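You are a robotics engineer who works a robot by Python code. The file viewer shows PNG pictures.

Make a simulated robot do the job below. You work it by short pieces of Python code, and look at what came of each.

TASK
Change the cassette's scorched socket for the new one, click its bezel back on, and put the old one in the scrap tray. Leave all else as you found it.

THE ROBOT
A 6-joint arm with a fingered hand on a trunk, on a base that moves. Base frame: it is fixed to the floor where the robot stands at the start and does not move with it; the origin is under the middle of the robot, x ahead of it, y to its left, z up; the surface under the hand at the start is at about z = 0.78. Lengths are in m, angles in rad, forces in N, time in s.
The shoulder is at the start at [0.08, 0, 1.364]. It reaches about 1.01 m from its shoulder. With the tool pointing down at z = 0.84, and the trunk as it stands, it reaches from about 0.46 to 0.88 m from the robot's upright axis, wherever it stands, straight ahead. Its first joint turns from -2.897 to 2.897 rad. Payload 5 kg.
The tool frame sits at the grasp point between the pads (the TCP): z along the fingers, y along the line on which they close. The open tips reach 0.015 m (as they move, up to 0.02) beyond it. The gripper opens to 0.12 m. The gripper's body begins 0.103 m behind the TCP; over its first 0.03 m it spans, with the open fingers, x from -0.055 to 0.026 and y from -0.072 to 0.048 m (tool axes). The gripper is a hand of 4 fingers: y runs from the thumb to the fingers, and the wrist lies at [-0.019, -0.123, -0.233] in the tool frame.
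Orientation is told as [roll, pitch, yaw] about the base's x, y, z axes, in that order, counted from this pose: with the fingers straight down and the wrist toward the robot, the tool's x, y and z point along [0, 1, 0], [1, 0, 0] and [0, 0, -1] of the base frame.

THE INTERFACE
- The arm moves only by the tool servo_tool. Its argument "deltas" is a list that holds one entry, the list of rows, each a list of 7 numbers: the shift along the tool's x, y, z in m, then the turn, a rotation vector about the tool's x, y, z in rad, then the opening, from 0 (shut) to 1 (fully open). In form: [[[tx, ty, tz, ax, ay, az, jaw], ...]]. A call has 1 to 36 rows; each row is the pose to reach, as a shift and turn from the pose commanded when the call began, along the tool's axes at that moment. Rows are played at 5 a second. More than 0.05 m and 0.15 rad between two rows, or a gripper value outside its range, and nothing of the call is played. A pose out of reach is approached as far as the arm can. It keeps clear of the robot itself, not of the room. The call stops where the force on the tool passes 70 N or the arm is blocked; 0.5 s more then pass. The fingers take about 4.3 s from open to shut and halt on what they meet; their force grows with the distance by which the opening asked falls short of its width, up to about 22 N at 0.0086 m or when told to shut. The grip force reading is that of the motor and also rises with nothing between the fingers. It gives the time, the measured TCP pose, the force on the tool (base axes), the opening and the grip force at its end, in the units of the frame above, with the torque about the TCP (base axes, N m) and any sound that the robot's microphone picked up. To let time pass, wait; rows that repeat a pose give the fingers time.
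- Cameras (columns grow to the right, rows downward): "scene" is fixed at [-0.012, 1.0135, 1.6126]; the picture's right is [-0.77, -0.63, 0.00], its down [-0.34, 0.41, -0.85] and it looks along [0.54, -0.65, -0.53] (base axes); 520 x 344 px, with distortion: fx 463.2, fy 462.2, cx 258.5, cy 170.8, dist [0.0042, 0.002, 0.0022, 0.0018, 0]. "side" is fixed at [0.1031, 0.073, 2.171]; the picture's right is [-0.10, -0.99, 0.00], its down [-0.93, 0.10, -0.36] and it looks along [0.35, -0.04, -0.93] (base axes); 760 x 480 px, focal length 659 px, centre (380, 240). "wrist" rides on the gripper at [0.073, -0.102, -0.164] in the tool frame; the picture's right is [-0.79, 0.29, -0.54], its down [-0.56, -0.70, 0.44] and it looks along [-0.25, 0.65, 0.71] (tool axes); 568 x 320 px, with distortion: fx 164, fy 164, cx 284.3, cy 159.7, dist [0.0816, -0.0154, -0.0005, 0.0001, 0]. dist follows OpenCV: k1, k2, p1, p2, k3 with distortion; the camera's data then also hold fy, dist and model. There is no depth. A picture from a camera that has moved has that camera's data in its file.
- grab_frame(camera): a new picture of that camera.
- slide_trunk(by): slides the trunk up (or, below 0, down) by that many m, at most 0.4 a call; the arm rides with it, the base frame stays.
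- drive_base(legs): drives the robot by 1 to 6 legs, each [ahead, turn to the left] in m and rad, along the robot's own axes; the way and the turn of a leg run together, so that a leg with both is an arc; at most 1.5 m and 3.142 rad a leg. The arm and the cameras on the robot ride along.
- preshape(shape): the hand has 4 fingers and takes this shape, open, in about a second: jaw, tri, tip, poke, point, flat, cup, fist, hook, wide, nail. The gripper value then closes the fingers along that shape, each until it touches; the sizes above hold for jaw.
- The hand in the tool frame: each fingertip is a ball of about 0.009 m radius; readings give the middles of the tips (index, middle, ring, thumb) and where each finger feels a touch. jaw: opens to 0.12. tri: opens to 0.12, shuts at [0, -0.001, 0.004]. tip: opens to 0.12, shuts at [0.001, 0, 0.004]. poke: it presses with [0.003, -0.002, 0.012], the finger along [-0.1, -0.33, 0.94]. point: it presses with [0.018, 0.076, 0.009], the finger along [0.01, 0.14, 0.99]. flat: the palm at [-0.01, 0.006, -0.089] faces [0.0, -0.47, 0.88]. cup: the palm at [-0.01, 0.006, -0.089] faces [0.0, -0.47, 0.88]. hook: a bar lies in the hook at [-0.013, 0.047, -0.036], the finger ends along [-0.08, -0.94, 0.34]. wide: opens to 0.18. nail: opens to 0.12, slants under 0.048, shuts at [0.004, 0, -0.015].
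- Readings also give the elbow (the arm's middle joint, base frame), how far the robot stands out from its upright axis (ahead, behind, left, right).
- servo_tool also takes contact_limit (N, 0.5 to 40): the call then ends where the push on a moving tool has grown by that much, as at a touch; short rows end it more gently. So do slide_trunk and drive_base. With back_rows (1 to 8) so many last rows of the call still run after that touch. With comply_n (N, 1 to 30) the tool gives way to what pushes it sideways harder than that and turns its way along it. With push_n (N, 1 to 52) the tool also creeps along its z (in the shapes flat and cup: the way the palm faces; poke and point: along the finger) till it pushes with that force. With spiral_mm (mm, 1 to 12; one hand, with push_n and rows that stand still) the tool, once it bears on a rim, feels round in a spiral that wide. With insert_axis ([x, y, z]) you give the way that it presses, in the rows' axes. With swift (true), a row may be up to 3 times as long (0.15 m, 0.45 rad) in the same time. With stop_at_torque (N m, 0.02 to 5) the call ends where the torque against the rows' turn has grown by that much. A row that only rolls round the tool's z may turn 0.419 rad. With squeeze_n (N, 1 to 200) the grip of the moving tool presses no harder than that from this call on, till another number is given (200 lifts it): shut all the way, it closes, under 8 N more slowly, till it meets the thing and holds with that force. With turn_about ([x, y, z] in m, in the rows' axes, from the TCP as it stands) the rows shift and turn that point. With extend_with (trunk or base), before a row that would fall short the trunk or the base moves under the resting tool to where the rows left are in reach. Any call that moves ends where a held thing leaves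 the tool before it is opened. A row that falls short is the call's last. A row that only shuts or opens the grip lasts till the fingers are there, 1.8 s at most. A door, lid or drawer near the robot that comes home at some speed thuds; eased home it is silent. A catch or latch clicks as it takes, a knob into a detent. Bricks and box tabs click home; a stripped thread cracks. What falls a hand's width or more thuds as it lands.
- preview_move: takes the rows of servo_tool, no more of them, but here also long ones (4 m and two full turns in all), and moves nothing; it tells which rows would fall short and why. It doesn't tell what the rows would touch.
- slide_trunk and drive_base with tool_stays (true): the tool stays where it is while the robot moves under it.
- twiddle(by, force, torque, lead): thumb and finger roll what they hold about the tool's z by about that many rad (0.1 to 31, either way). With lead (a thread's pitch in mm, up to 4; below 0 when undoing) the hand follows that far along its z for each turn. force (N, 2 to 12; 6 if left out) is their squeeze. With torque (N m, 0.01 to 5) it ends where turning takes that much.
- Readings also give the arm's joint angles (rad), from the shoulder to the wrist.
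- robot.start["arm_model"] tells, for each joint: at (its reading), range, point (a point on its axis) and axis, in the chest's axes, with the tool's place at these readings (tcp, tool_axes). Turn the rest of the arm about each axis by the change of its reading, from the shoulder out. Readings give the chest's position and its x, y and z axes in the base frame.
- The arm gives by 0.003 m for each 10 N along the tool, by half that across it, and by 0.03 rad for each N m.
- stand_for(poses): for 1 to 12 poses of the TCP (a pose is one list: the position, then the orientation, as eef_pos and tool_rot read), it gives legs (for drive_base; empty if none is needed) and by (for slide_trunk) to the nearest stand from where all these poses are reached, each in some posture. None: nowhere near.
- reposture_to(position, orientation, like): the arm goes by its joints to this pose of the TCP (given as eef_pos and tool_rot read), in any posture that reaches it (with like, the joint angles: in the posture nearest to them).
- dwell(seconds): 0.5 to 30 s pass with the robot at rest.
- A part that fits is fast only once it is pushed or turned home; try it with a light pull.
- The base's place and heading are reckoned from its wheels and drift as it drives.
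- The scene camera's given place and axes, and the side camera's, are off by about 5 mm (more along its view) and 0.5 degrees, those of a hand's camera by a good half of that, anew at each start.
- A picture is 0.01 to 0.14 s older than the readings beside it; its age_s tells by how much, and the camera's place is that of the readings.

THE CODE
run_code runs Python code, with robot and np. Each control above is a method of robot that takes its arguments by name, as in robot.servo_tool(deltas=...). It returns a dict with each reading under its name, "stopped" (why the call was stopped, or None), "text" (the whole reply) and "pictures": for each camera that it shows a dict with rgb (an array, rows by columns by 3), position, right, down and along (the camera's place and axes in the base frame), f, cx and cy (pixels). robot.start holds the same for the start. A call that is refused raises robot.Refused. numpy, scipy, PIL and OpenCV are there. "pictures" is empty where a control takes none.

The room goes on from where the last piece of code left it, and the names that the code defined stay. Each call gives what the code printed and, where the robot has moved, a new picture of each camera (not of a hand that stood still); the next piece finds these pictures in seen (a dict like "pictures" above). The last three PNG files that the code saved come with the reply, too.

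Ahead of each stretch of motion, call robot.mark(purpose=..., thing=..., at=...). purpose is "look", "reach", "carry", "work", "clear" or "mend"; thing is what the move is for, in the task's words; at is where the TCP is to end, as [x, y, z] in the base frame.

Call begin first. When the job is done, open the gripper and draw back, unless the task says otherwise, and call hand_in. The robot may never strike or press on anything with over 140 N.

Request:
begin()

```text
The code runs in /workdir/runs/start0.
time_s: 0.0
eef_pos: [0.6289, -0.4283, 0.9958]
tool_rot: [0.0, 0.0, 0.001]
force: [-0.6, -0.4, -0.8]
torque: [-0.02, -0.01, -0.04]
opening: 0.1191
finger_force: 0.0
shape: jaw
fingertips: [[0.0081, 0.068, 0.0044], [-0.0141, 0.0693, 0.0055], [-0.0361, 0.0689, 0.0006], [0.0001, -0.0694, 0.002]]
joint angles: [0.81, 0.744, 0.0, 1.358, 0.452, -1.616, -0.675]
elbow: [0.291, -0.2213, 1.0914]
trunk travel left (down, up): [-0.643, 0.197]
robot x, y, heading: [-0.0001, 0.0019, -0.004]
stands out: [0.72, 0.296, 0.338, 0.502]
chest position: [0.0002, 0.0004, 1.364]
chest axes: [[1.0, 0.0, -0.0001], [0.0, 1.0, 0.0002], [0.0001, -0.0002, 1.0]]
at 0 s; pictures: scene, wrist, side
```

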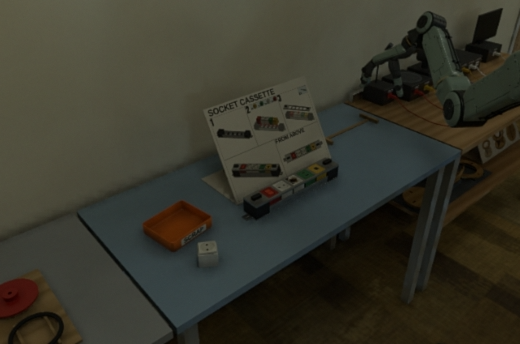

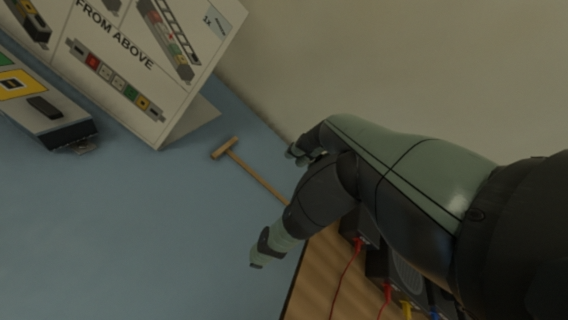

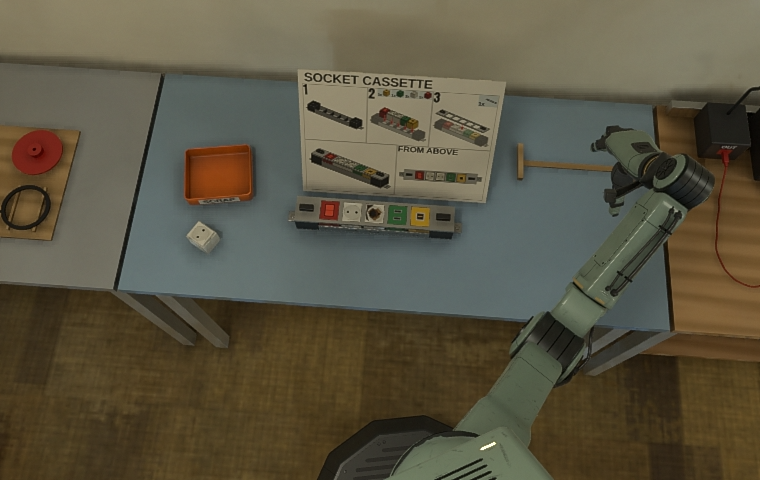

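```python
import cv2, json
from PIL import Image
S=robot.start
print(S.keys())
for k,v in S.items():
    if k not in('pictures',): print(k, v)
P=S['pictures']
for c in P: print(c,{k:v for k,v in P[c].items() if k!='rgb'})
def crop(p,x0,y0,x1,y1,s,name,gain=1.0):
    im=p['rgb'][y0:y1,x0:x1].astype(np.float32)*gain
    im=cv2.resize(np.clip(im,0,255).astype(np.uint8),None,fx=s,fy=s,interpolation=cv2.INTER_CUBIC)
    Image.fromarray(im).save(name)
crop(P['side'],280,60,520,260,5,'a.png',1.3)
crop(P['scene'],180,65,360,235,6,'b.png',2)
crop(P['wrist'],0,0,284,180,4,'c.png',1.8)
```

```text
dict_keys(['stopped', 'text', 'time_s', 'eef_pos', 'tool_rot', 'force', 'torque', 'opening', 'finger_force', 'shape', 'fingertips', 'joint angles', 'elbow', 'trunk travel left (down, up)', 'robot x, y, heading', 'stands out', 'chest position', 'chest axes', 'pictures', 'arm_model'])
stopped None
text time_s: 0.0
eef_pos: [0.6289, -0.4283, 0.9958]
tool_rot: [0.0, 0.0, 0.001]
force: [-0.6, -0.4, -0.8]
torque: [-0.02, -0.01, -0.04]
opening: 0.1191
finger_force: 0.0
shape: jaw
fingertips: [[0.0081, 0.068, 0.0044], [-0.0141, 0.0693, 0.0055], [-0.0361, 0.0689, 0.0006], [0.0001, -0.0694, 0.002]]
joint angles: [0.81, 0.744, 0.0, 1.358, 0.452, -1.616, -0.675]
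elbow: [0.291, -0.2213, 1.0914]
trunk travel left (down, up): [-0.643, 0.197]
robot x, y, heading: [-0.0001, 0.0019, -0.004]
stands out: [0.72, 0.296, 0.338, 0.502]
chest position: [0.0002, 0.0004, 1.364]
chest axes: [[1.0, 0.0, -0.0001], [0.0, 1.0, 0.0002], [0.0001, -0.0002, 1.0]]
time_s 0.0
eef_pos [0.6289, -0.4283, 0.9958]
tool_rot [0.0, 0.0, 0.001]
force [-0.6, -0.4, -0.8]
torque [-0.02, -0.01, -0.04]
opening 0.1191
finger_force 0.0
shape jaw
fingertips [[0.0081, 0.068, 0.0044], [-0.0141, 0.0693, 0.0055], [-0.0361, 0.0689, 0.0006], [0.0001, -0.0694, 0.002]]
joint angles [0.81, 0.744, 0.0, 1.358, 0.452, -1.616, -0.675]
elbow [0.291, -0.2213, 1.0914]
trunk travel left (down, up) [-0.643, 0.197]
robot x, y, heading [-0.0001, 0.0019, -0.004]
stands out [0.72, 0.296, 0.338, 0.502]
chest position [0.0002, 0.0004, 1.364]
chest axes [[1.0, 0.0, -0.0001], [0.0, 1.0, 0.0002], [0.0001, -0.0002, 1.0]]
arm_model {'at': [0.81018, 0.74351, 0.0, 1.35769, 0.45169, -1.61705, -0.67579], 'range': [[-2.86234, 2.86234], [-1.15192, 2.16421], [0.0, 0.0], [0.03491, 2.56563], [-2.86234, 2.86234], [-2.00713, 2.00713], [-3.00197, 3.00197]], 'point': [[0.0799, 0.0002, 0.1051], [0.0799, 0.0002, 0.0001], [0.1369, -0.0597, -0.0898], [0.2895, -0.2201, -0.2734], [0.3677, -0.3022, -0.2517], [0.5051, -0.4466, -0.1347], [0.5473, -0.4466, -0.1906]], 'axis': [[0.0001, -0.0002, -1.0], [-0.7244, -0.6894, 0.0], [0.0, 0.0, 0.0], [-0.7244, -0.6894, 0.0], [0.5946, -0.6248, 0.5061], [-0.4995, -0.7803, -0.3764], [0.6019, -0.0001, -0.7986]], 'slides': [False, False, False, False, False, False, False], 'tcp': [0.6281, -0.4272, -0.3677], 'tool_axes': [[0.0, 1.0, -0.0001], [1.0, 0.0, 0.0001], [0.0001, -0.0001, -1.0]]}
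scene {'position': array([-0.012 ,  1.0135,  1.6126]), 'right': array([-0.7728, -0.6347,  0.    ]), 'down': array([-0.3383,  0.4119, -0.8461]), 'along': array([ 0.537 , -0.6538, -0.533 ]), 'f': 463.2, 'cx': 258.5, 'cy': 170.8, 'fy': 462.2, 'dist': array([0.0042, 0.002 , 0.0022, 0.0018, 0.    ]), 'model': 'radial', 'age_s': 0.031}
wrist {'position': array([ 0.5272, -0.3537,  1.161 ]), 'right': array([ 0.2885, -0.7893,  0.5419]), 'down': array([-0.6998, -0.5601, -0.4433]), 'along': array([ 0.6534, -0.2514, -0.7141]), 'f': 164.0, 'cx': 284.3, 'cy': 159.7, 'fy': 164.0, 'dist': array([ 0.0816, -0.0154, -0.0005,  0.0001,  0.    ]), 'model': 'radial', 'age_s': 0.032}
side {'position': array([0.1031, 0.073 , 2.171 ]), 'right': array([-0.1028, -0.9947,  0.    ]), 'down': array([-0.9297,  0.0961, -0.3556]), 'along': array([ 0.3537, -0.0366, -0.9346]), 'f': 659.4, 'cx': 380.0, 'cy': 240.0, 'age_s': 0.048}
at 0 s; pictures: a.png, b.png, c.png
```

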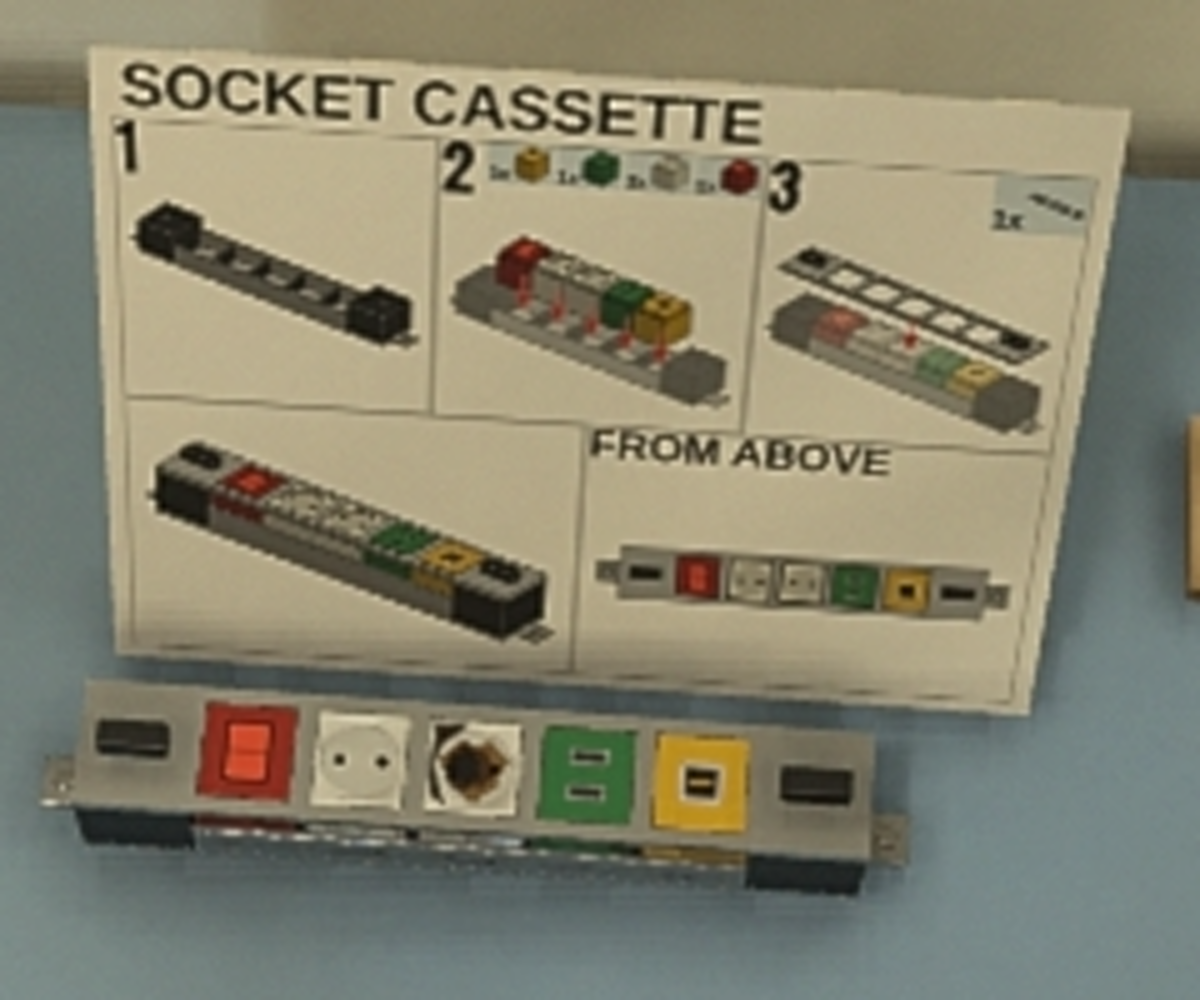

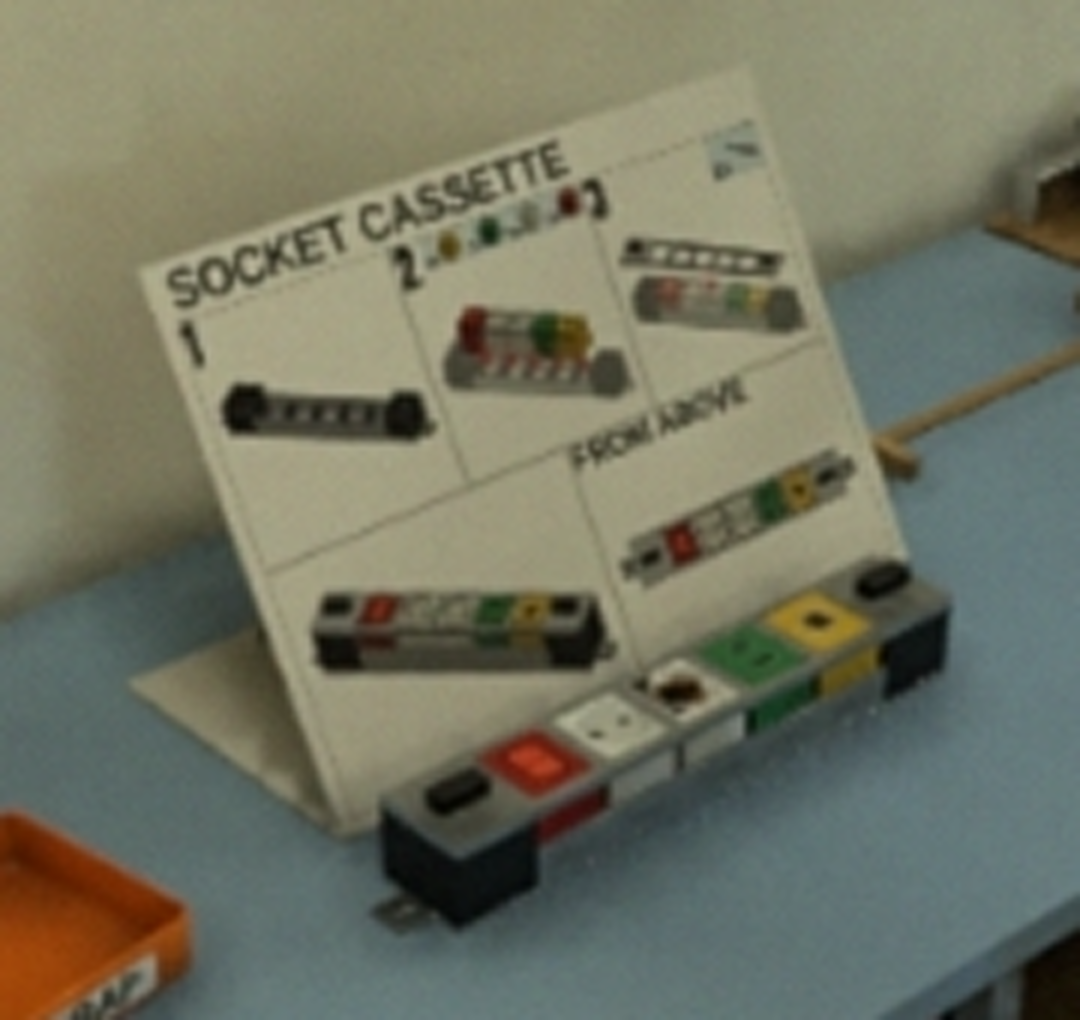

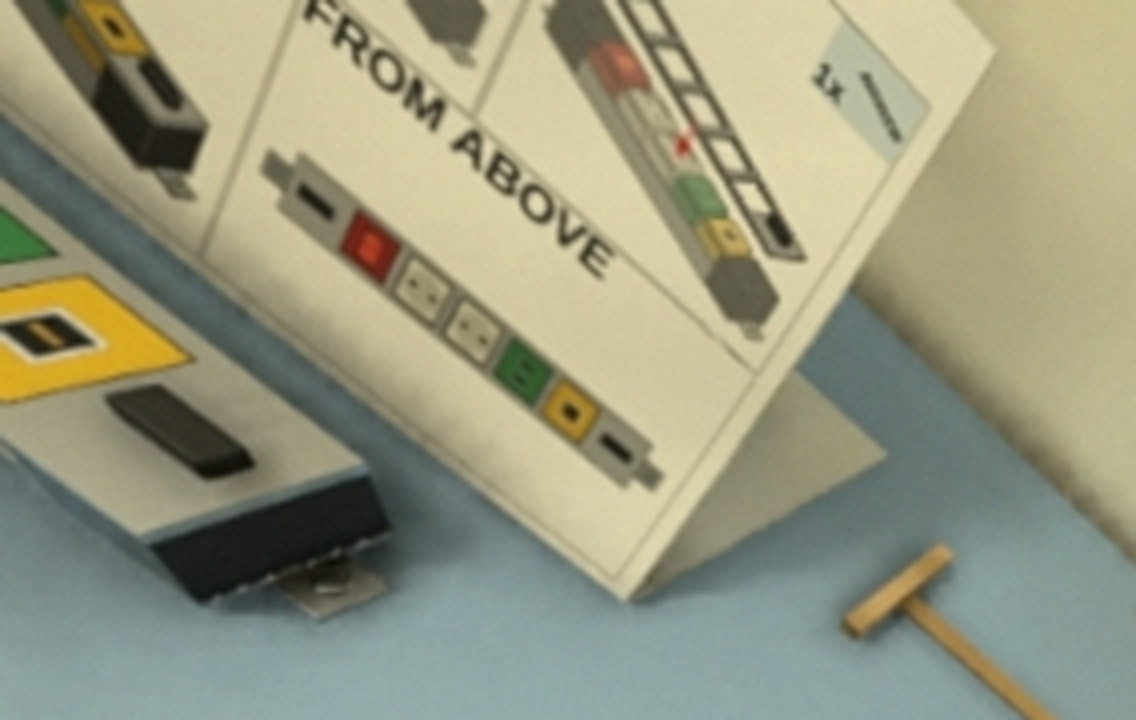

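```python
from scipy.spatial.transform import Rotation as Rot
def Kd(p):
    K=np.array([[p['f'],0,p['cx']],[0,p.get('fy',p['f']),p['cy']],[0,0,1.]])
    return K,np.array(p.get('dist',np.zeros(5)),float)
def ray(p,u,v):
    K,d=Kd(p)
    x=cv2.undistortPointsIter(np.array([[[u,v]]],float),K,d,None,None,(3,100,1e-10))[0,0]
    r=x[0]*np.array(p['right'])+x[1]*np.array(p['down'])+np.array(p['along'])
    return np.array(p['position']),r/np.linalg.norm(r)
def onz(p,u,v,z):
    o,r=ray(p,u,v); return o+r*(z-o[2])/r[2]
def proj(p,X):
    X=np.atleast_2d(np.array(X,float)); K,d=Kd(p)
    R=np.array([p['right'],p['down'],p['along']])
    Y=(X-np.array(p['position']))@R.T
    return cv2.projectPoints(Y,np.zeros(3),np.zeros(3),K,d)[0][:,0]
def tri(*obs):
    A=np.zeros((3,3));b=np.zeros(3);L=[]
    for p,u,v in obs:
        o,r=ray(p,u,v);M=np.eye(3)-np.outer(r,r);A+=M;b+=M@o;L.append((o,M))
    X=np.linalg.solve(A,b)
    return X,[round(float(np.linalg.norm(M@(X-o))),4) for o,M in L]
np.set_printoptions(precision=4,suppress=True)
def gcrop(p,x0,y0,x1,y1,s,name,gain=1.0,step=10,pts=None,lines=None,gamma=1.0):
    im=p['rgb'][y0:y1,x0:x1].astype(np.float32)/255
    im=np.clip(im**gamma*gain,0,1)*255
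    im=cv2.resize(im.astype(np.uint8),None,fx=s,fy=s,interpolation=cv2.INTER_CUBIC)
    im=np.ascontiguousarray(im)
    T=lambda u,v:(int(round((u-x0+.5)*s-.5)),int(round((v-y0+.5)*s-.5)))
    if step:
        for u in range((x0+step-1)//step*step,x1,step):
            a=T(u,0)[0];cv2.line(im,(a,0),(a,8),(255,255,0),1);cv2.putText(im,str(u),(a-12,20),0,.4,(255,255,0),1)
        for v in range((y0+step-1)//step*step,y1,step):
            a=T(0,v)[1];cv2.line(im,(0,a),(8,a),(255,255,0),1);cv2.putText(im,str(v),(10,a+4),0,.4,(255,255,0),1)
    if pts is not None:
        for u,v in pts: cv2.circle(im,T(u,v),3,(255,0,255),-1)
    if lines is not None:
        for L in lines:
            for a,b in zip(L[:-1],L[1:]): cv2.line(im,T(*a),T(*b),(0,255,255),1,cv2.LINE_AA)
    Image.fromarray(im).save(name)
P0=P
gcrop(P['side'],280,185,380,245,12,'a.png',1.3)
gcrop(P['side'],370,185,470,245,12,'b.png',1.3)
gcrop(P['side'],170,135,270,265,8,'c.png',1.3)
```

```text
at 0 s; pictures: a.png, b.png, c.png
```

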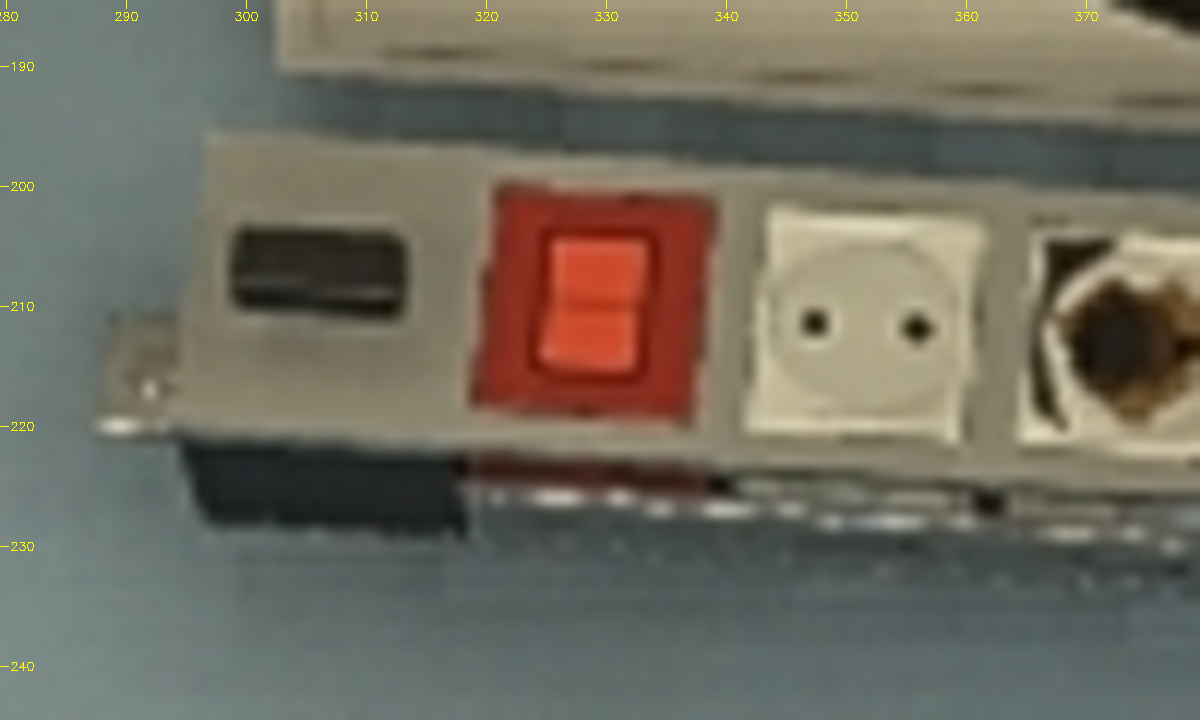

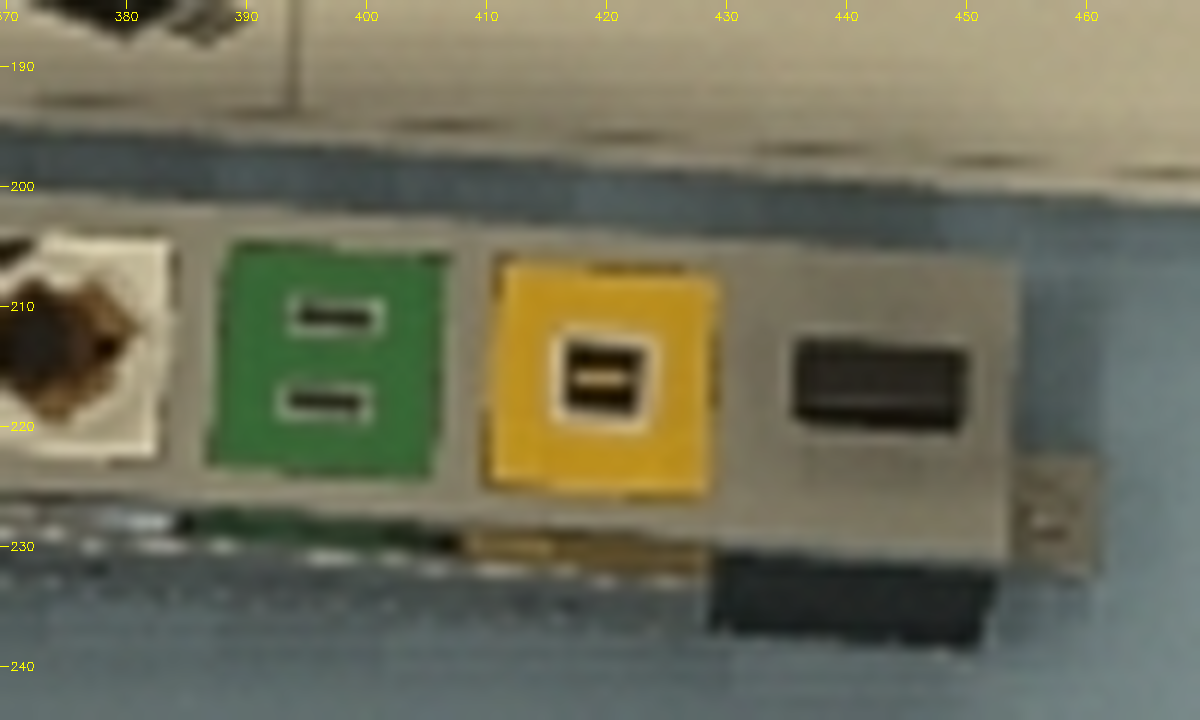

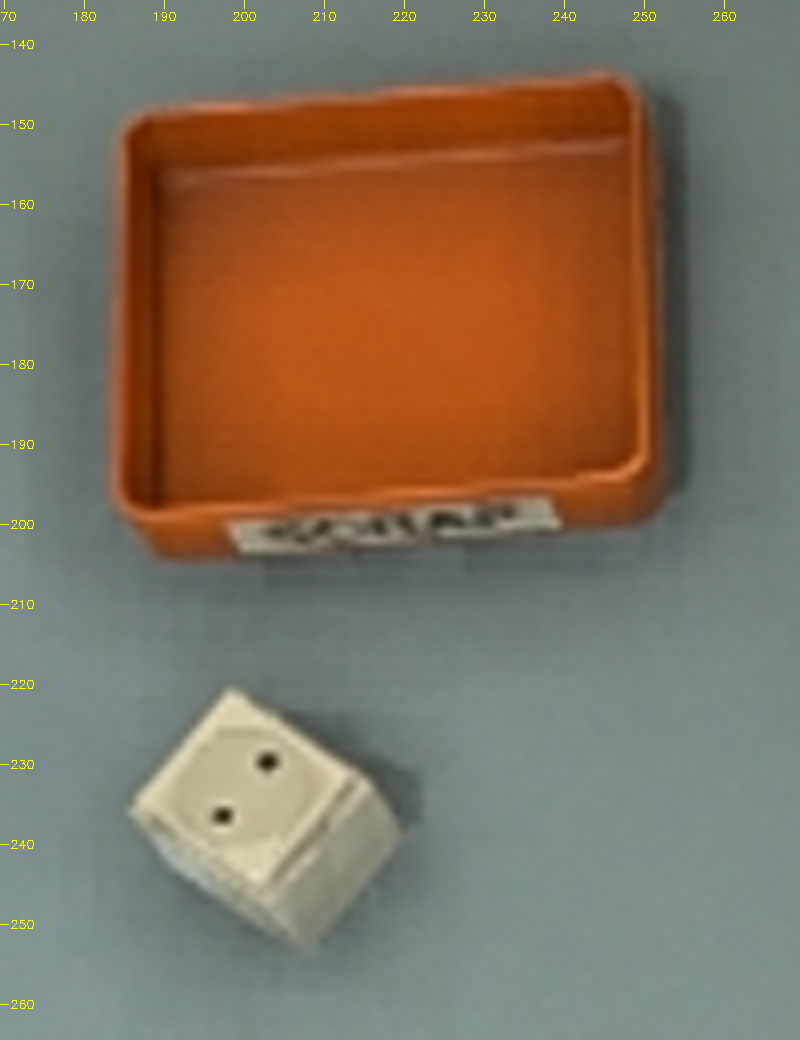

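```python
gcrop(P['scene'],235,150,345,228,11,'a.png',2.2)
gcrop(P['scene'],135,195,230,275,11,'b.png',2.2)
gcrop(P['wrist'],0,40,120,165,9,'c.png',1.8)
```

```text
at 0 s; pictures: a.png, b.png, c.png
```

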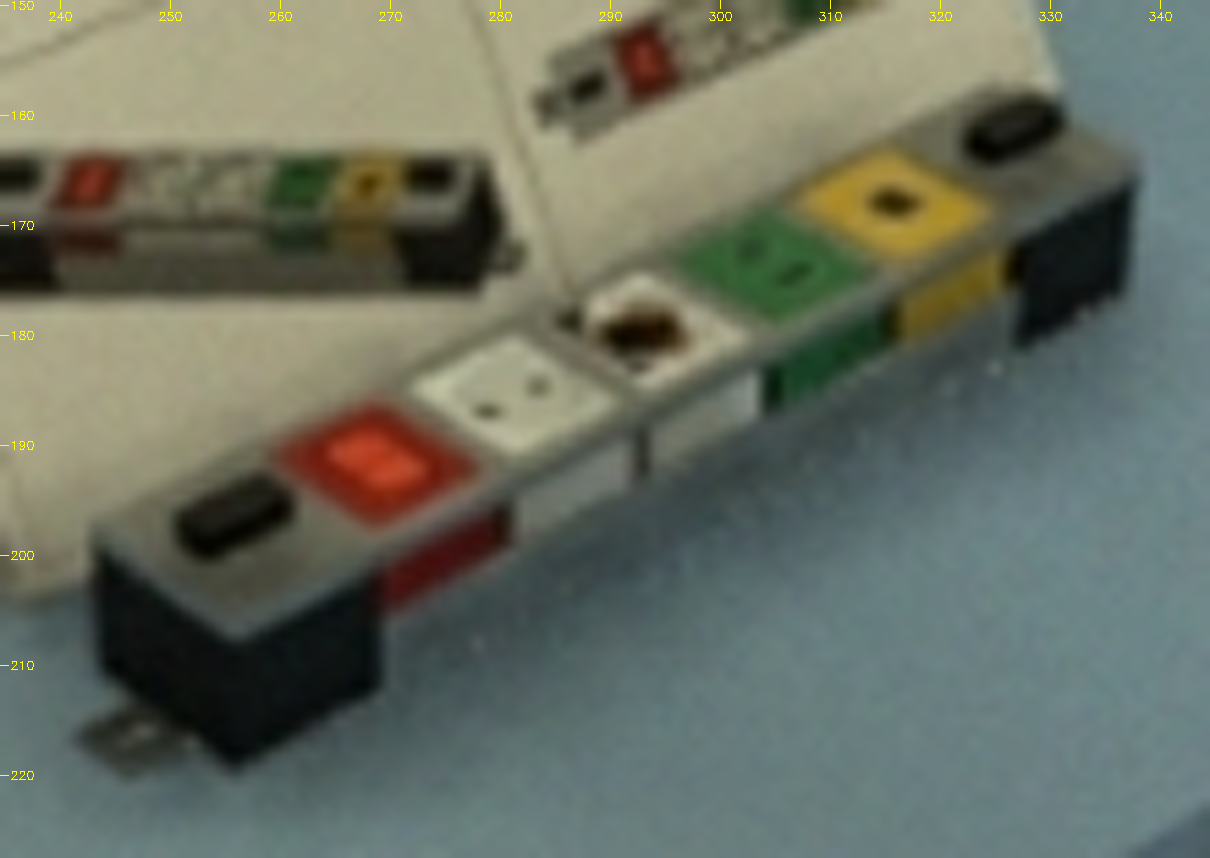

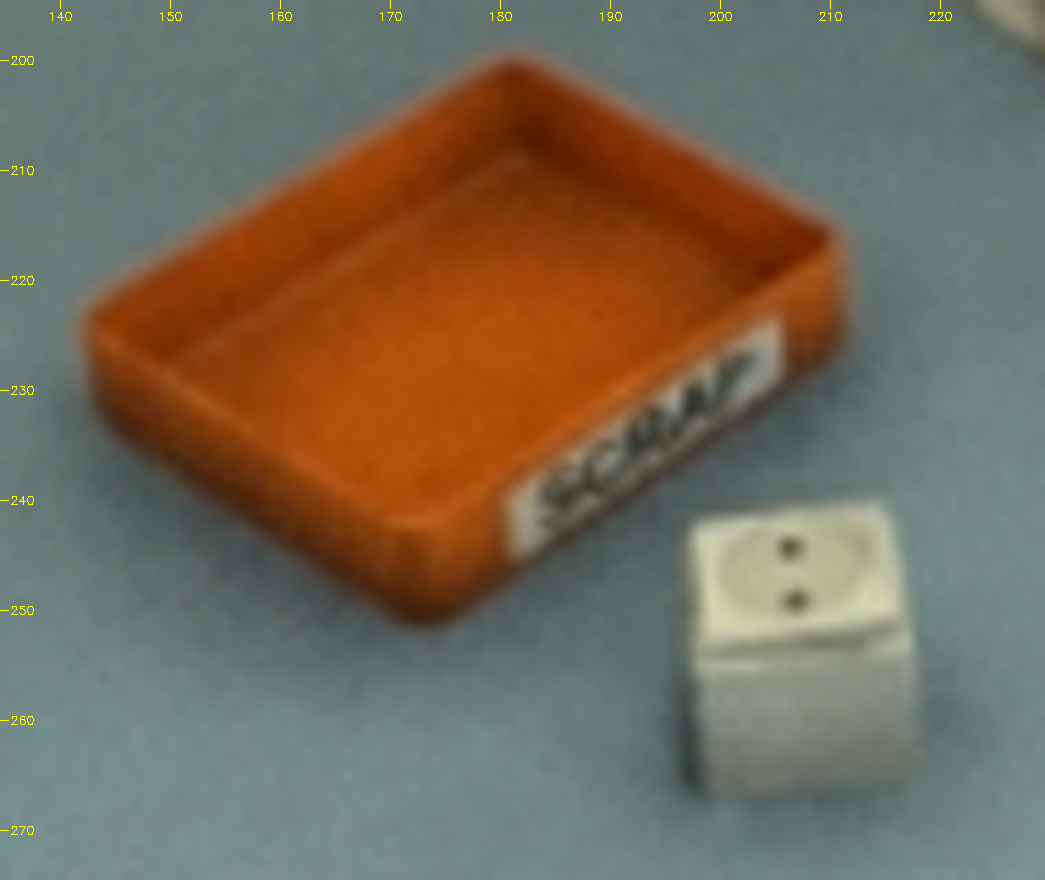

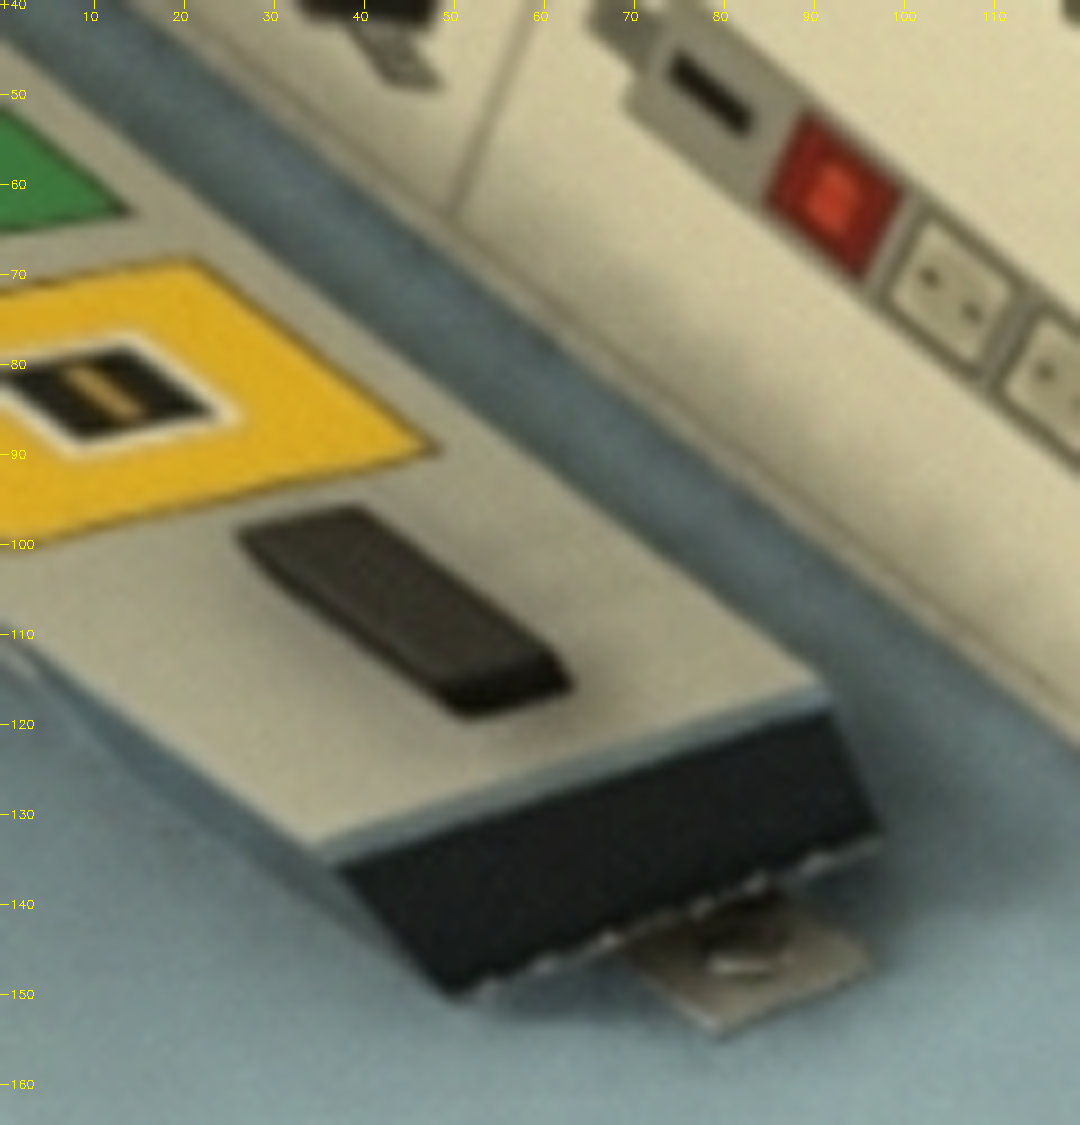

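```python
sd,sc,wr=P['side'],P['scene'],P['wrist']
O={
'bz_farL':[(sd,296.8,195.3),(sc,242.8,197.8)],
'bz_nearL':[(sd,294.0,219.3),(sc,255.8,206.3)],
'bz_farR':[(sd,454.4,206.0),(sc,324.5,157.5),(wr,91,115.7)],
'bz_nearR':[(sd,453.3,230.8),(sc,338,164.3),(wr,34,133.3)],
'red':[(sd,329,209.8),(sc,268.7,191.6)],
'h1':[(sd,347.4,211.4),(sc,278.8,186.9)],
'h2':[(sd,356,211.8),(sc,283.5,184.6)],
'yel':[(sd,419.6,215.9),(sc,315.8,167.9),(wr,11.3,83.2)],
'lugL':[(sd,292,216.5),(sc,247,216)],
'footL':[(sd,296.5,228),(sc,255.9,219.6)],
'footR':[(sd,451,238.4),(sc,337,176.5),(wr,50,150.8)],
'lugR':[(sd,457,227.3),(wr,82,145.5)],
'nh1':[(sd,202.9,229.7),(sc,206.4,244.3)],
'nh2':[(sd,197.3,236.5),(sc,206.9,249.1)],
'cardTL':[(sd,297.8,69),(sc,203,110)],
'cardTR':[(sd,505.8,81.3),(sc,304.5,75.5),(wr,248.8,12)],
'cardBL':[(sd,302.8,190.5),(sc,236,204)],
'cardBR':[(sd,485.5,202.6),(wr,157,150)],
'gripR':[(sd,442.7,215.6),(sc,326.5,160.2),(wr,43.5,105)],
'gripL':[(sd,306.2,206),(sc,255.8,195.2)],
'trayNL':[(sd,184.5,199),(sc,171.5,242.5)],
'trayFR':[(sd,249,143.5),(sc,181.5,199)],
}
for k,v in O.items(): print(k,*tri(*v))
```

```text
bz_farL [0.7302 0.192  0.8266] [0.0071, 0.0071]
bz_nearL [0.6724 0.2016 0.8282] [0.0068, 0.0068]
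bz_farR [ 0.6665 -0.1503  0.8327] [0.0058, 0.0069, 0.0022]
bz_nearR [ 0.6087 -0.1398  0.8332] [0.0052, 0.0069, 0.0024]
red [0.6869 0.1234 0.8303] [0.0061, 0.0061]
h1 [0.6795 0.0833 0.8292] [0.006, 0.006]
h2 [0.6763 0.0645 0.8293] [0.0062, 0.0062]
yel [ 0.6501 -0.0719  0.8355] [0.0054, 0.007, 0.0019]
lugL [0.6985 0.21   0.7854] [0.0064, 0.0064]
footL [0.6714 0.202  0.7807] [0.0063, 0.0063]
footR [ 0.6087 -0.1399  0.7861] [0.0056, 0.0076, 0.0025]
lugR [ 0.6359 -0.1566  0.7934] [0.0011, 0.0011]
nh1 [0.6704 0.4022 0.8233] [0.0068, 0.0068]
nh2 [0.6559 0.4146 0.8236] [0.0064, 0.0064]
cardTL [0.9116 0.1542 1.041 ] [0.0058, 0.0058]
cardTR [ 0.8333 -0.256   1.0473] [0.0068, 0.0059, 0.0023]
cardBL [0.7646 0.1823 0.7813] [0.005, 0.005]
cardBR [ 0.6889 -0.2298  0.7943] [0.0013, 0.0013]
gripR [ 0.6416 -0.1205  0.8453] [0.0054, 0.0072, 0.0022]
gripL [0.6966 0.172  0.8397] [0.0065, 0.0065]
trayNL [0.7553 0.4458 0.8115] [0.0061, 0.0061]
trayFR [0.8814 0.296  0.8114] [0.0072, 0.0072]
at 0 s; pictures: none, as the robot has not moved
```

```python
R0=np.array([[0,1,0],[1,0,0],[0,0,-1.]]).T
def Rof(rpy): return Rot.from_euler('xyz',rpy).as_matrix()@R0
def rpyof(R): return Rot.from_matrix(R@R0.T).as_euler('xyz')
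class St: pass
st=St(); st.p=np.array(S['eef_pos']); st.R=Rof(S['tool_rot']); st.g=1.0; st.last=S
LOG=[]
def show(r,keys=('time_s','eef_pos','tool_rot','force','torque','opening','finger_force','fingertips')):
    skip=('joint angles','elbow','trunk travel','robot x','stands out','chest')
    print('\n'.join(l for l in r['text'].split('\n') if not l.startswith(skip)))
    if r.get('stopped'): print('STOPPED',r['stopped'])
def rows_of(poses):
    out=[]
    for p,R,g in poses:
        out.append([*map(float,st.R.T@(p-st.p)),*map(float,Rot.from_matrix(st.R.T@R).as_rotvec()),float(np.clip(g,0,1))])
    return out
def path(way,v=0.04,w=0.12,ease=True,nmin=1,blend=0.03):
    """way: list of (p,rpy or None,g or None); rounded corners, eased speed"""
    ps=[st.p.copy()];Rs=[st.R.copy()];gs=[st.g]
    for p,rpy,g in way:
        ps.append(np.array(p,float));Rs.append(Rs[-1] if rpy is None else (Rof(rpy) if np.ndim(rpy)==1 else rpy));gs.append(gs[-1] if g is None else g)
    rv=[Rot.from_matrix(Rs[0].T@R).as_rotvec() for R in Rs]
    X=np.array([[*p,*r,g] for p,r,g in zip(ps,rv,gs)])
    d=[max(np.linalg.norm(b[:3]-a[:3])/v,np.linalg.norm(b[3:6]-a[3:6])/w,1e-3) for a,b in zip(X[:-1],X[1:])]
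    s=np.r_[0,np.cumsum(d)];L=s[-1]
    f=lambda t:np.array([np.interp(t,s,X[:,i]) for i in range(7)]).T
    n=max(nmin,int(np.ceil(L*(1.5 if ease else 1)-1e-6)))
    u=np.arange(1,n+1)/n
    if ease:u=3*u**2-2*u**3
    out=[]
    for t in u*L:
        b=min(blend/v,t,L-t) if len(way)>1 else 0
        x=f(np.linspace(t-b,t+b,11)).mean(0)
        out.append((x[:3],Rs[0]@Rot.from_rotvec(x[3:6]).as_matrix(),x[6]))
    return out
def play(poses,quiet=False,**kw):
    r=robot.servo_tool(deltas=[rows_of(poses)],**kw)
    if r.get('stopped') or 'push_n' in kw or 'comply_n' in kw:
        st.p=np.array(r['eef_pos']);st.R=Rof(r['tool_rot']) if 'comply_n' in kw else poses[-1][1];st.g=poses[-1][2]
    else: st.p,st.R,st.g=poses[-1][0].copy(),poses[-1][1].copy(),poses[-1][2]
    st.last=r;LOG.append(r)
    if not quiet: show(r);print('cmd',st.p,rpyof(st.R))
    return r
def prev(way):
    r=robot.preview_move(deltas=[rows_of([(np.array(p,float),Rof(rpy),1) for p,rpy in way])]);print(r['text'])
prev([([0.665,0.026,0.92],[0,0,-.184]),([0.665,0.026,0.81],[0,0,-.184]),([0.56,0.045,0.79],[0,0,-.184]),([0.81,0.37,0.88],[0,0,.3]),([0.81,0.37,0.82],[0,0,.3]),([0.66,0.41,0.82],[0,0,.864])])
for uv in [(117,289),(380,308),(668,331),(162,73),(654,105)]: print(onz(sd,*uv,0.78))
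gcrop(P['side'],300,85,400,145,12,'a.png',1.8,gamma=.7)
gcrop(P['wrist'],120,0,230,95,10,'b.png',1.8)
gcrop(P['wrist'],230,100,400,290,6,'c.png',2.2)
```

```text
would fall short: row 5 (row 5: the arm is stretched; short by 0.021 m and 0.0 rad; another posture of the arm reaches the last pose; with extend_with the robot looks for a place from which the rows are in reach)
fingertips at the last pose, as now bent (base frame): [[0.698, 0.468, 0.817], [0.716, 0.454, 0.816], [0.732, 0.44, 0.821], [0.615, 0.359, 0.819]]
[0.5744 0.6046 0.78  ]
[0.4723 0.0348 0.78  ]
[ 0.3583 -0.5743  0.78  ]
[1.1294 0.5143 0.78  ]
[ 0.9123 -0.685   0.78  ]
at 0 s; pictures: scene, wrist, side, a.png, b.png, c.png
```

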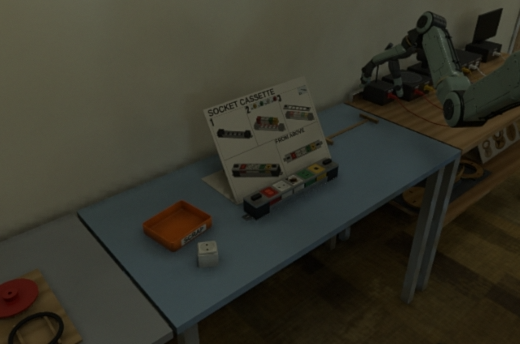

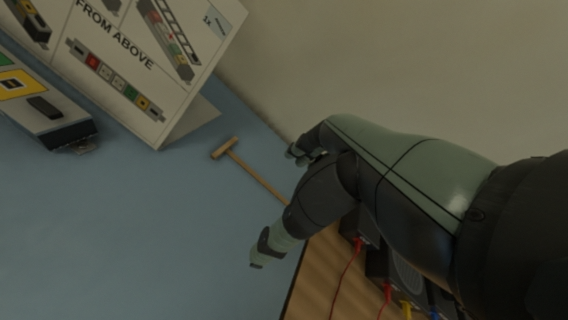

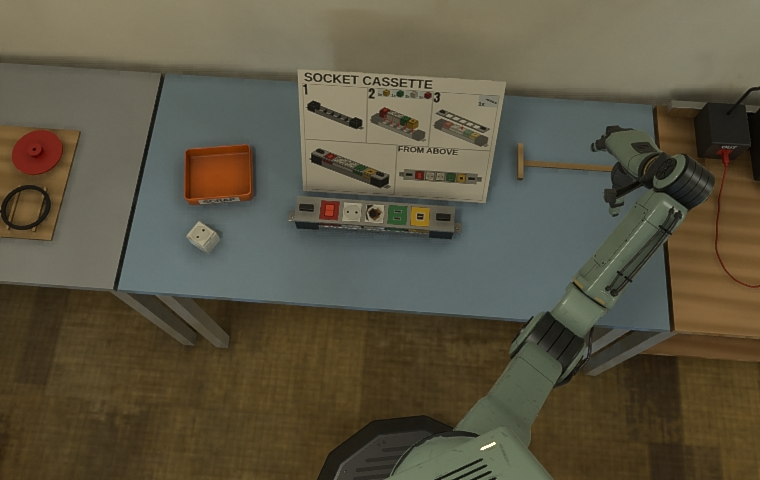

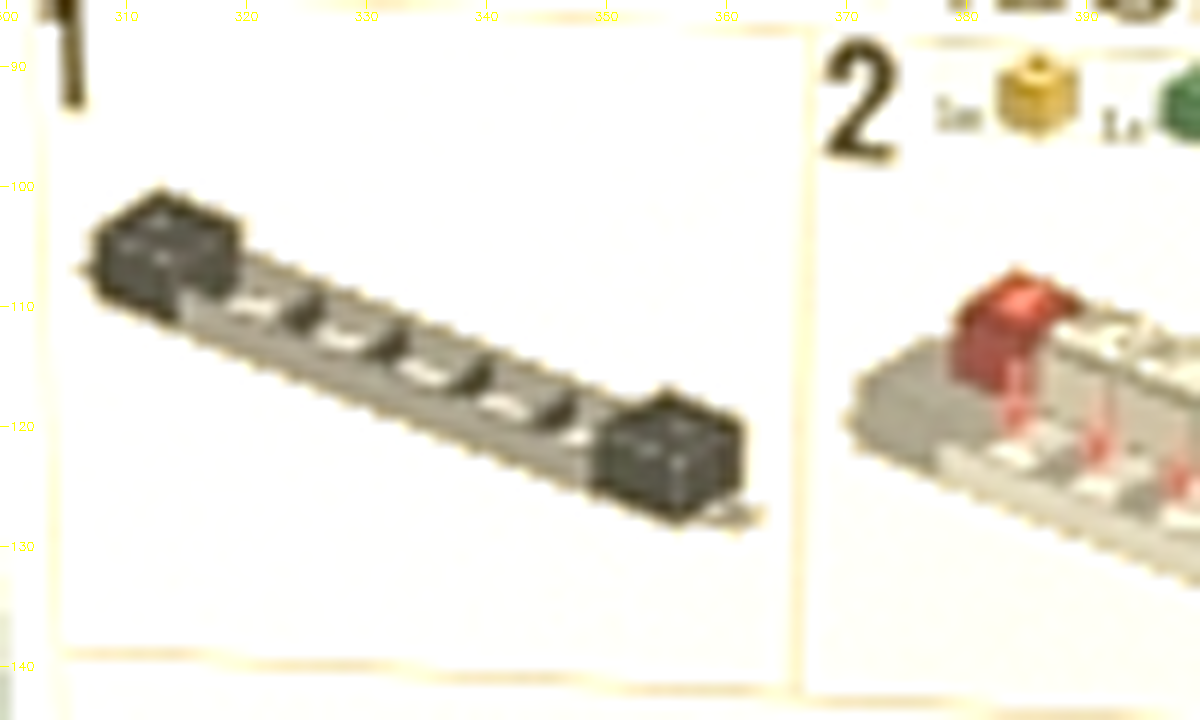

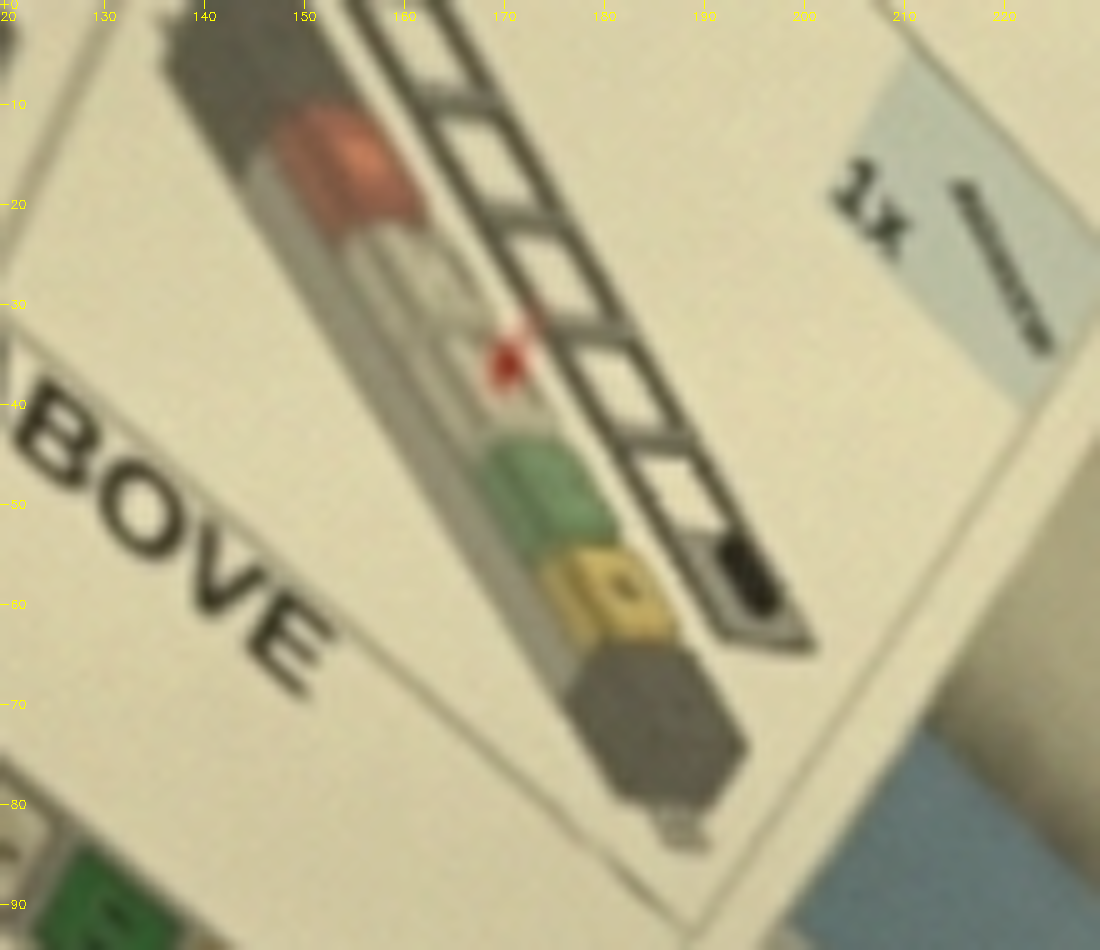

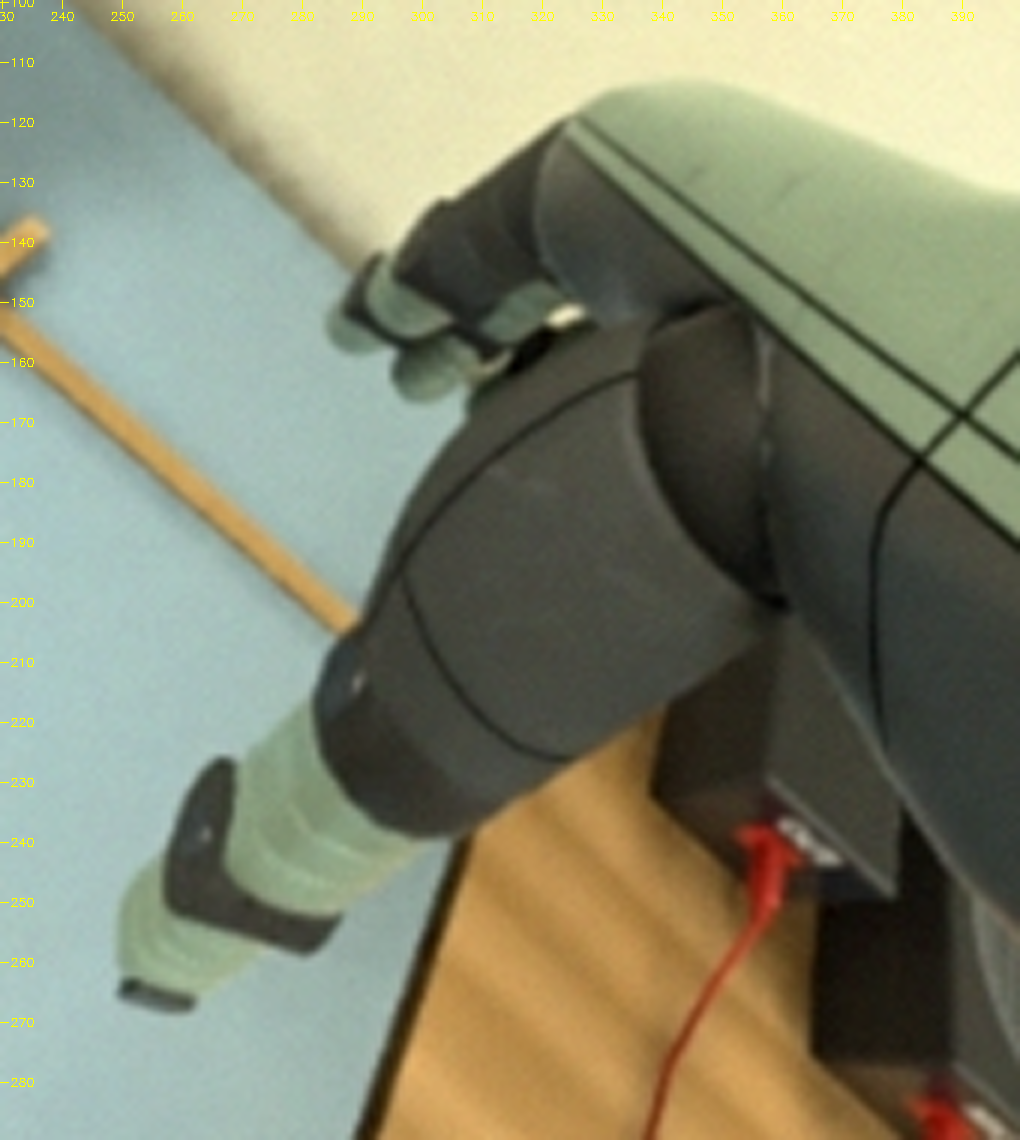

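```python
robot.mark(purpose="reach",thing="bezel",at=[0.665,0.028,0.832])
r=robot.preshape(shape='tri');show(r)
r=play(path([([0.655,0.0,0.96],[0,0,-.184],0.8),([0.662,0.028,0.91],None,0.68)]))
V={'0':P0,'1':r['pictures']}; RD={'0':S,'1':r}
```

```text
time_s: 0.9
eef_pos: [0.6289, -0.4283, 0.9959]
tool_rot: [0.0, 0.0, 0.001]
force: [0.2, -0.1, -1.1]
torque: [-0.01, 0.0, 0.03]
opening: 0.1185
finger_force: 0.1
shape: tri
fingertips: [[0.011, 0.0676, 0.0044], [-0.0106, 0.0691, 0.0045], [-0.033, -0.0077, -0.0628], [0.0006, -0.0703, 0.0016]]
time_s: 5.2
eef_pos: [0.6608, 0.0291, 0.9102]
tool_rot: [-0.001, 0.002, -0.181]
force: [-0.5, 0.1, 0.4]
torque: [0.01, 0.0, -0.01]
opening: 0.0793
finger_force: 0.0
shape: tri
fingertips: [[0.0102, 0.0491, 0.0049], [-0.0112, 0.05, 0.0049], [-0.0328, -0.0084, -0.0668], [-0.0009, -0.049, 0.004]]
joints allow a turn about the tool's z of: [1.222, -1.92]
cmd [0.662 0.028 0.91 ] [ 0.     0.    -0.184]
at 5 s; pictures: scene, wrist, side
```

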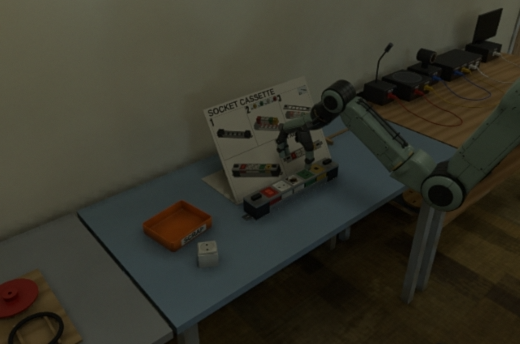

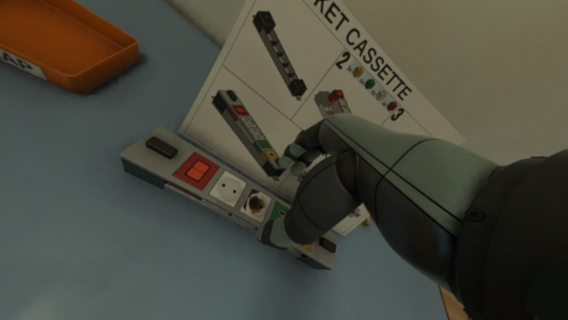

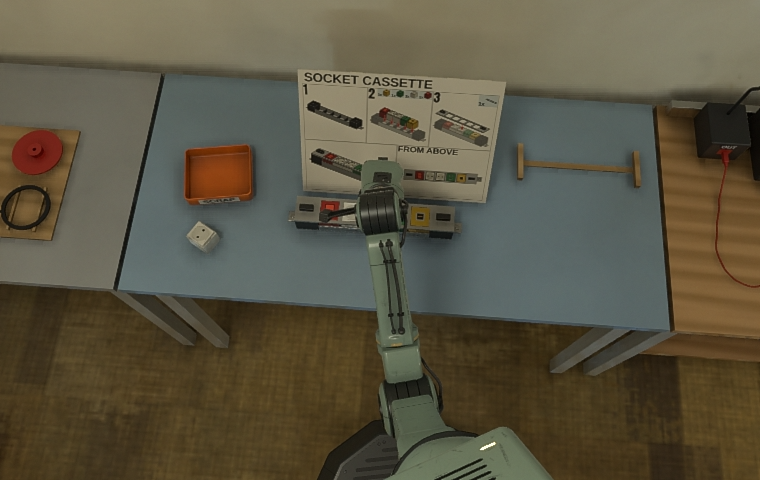

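```python
def avg(cam,n=6):
    L=[robot.grab_frame(camera=cam) for _ in range(n)]
    ps=[l['pictures'][cam] for l in L]
    p=dict(ps[-1]);p['rgb']=np.mean([q['rgb'].astype(np.float32) for q in ps],0)
    return p,L
p,L=avg('wrist')
print(L[0].keys());print(L[-1]['text'])
for l in L: print(l['pictures']['wrist']['position'],l['pictures']['wrist']['along'])
print(V['1']['wrist']['position'] if 'wrist' in V['1'] else V['1'].keys())
V['1']={'wrist':p,'side':avg('side')[0],'scene':avg('scene')[0]}
w=V['1']['wrist']
gcrop(w,110,115,230,215,10,'a.png',2.2)
gcrop(w,200,135,345,280,8,'b.png',2.2)
gcrop(w,200,0,345,135,8,'c.png',2.0)
```

```text
dict_keys(['stopped', 'text', 'taken', 'pictures'])
taken
[0.5755 0.1194 1.0746] [ 0.5956 -0.3671 -0.7145]
[0.5755 0.1194 1.0746] [ 0.5956 -0.3671 -0.7145]
[0.5755 0.1194 1.0746] [ 0.5956 -0.3671 -0.7145]
[0.5755 0.1194 1.0746] [ 0.5956 -0.3671 -0.7145]
[0.5755 0.1194 1.0746] [ 0.5956 -0.3671 -0.7145]
[0.5755 0.1194 1.0746] [ 0.5956 -0.3671 -0.7145]
dict_keys([])
at 5 s; pictures: a.png, b.png, c.png
```

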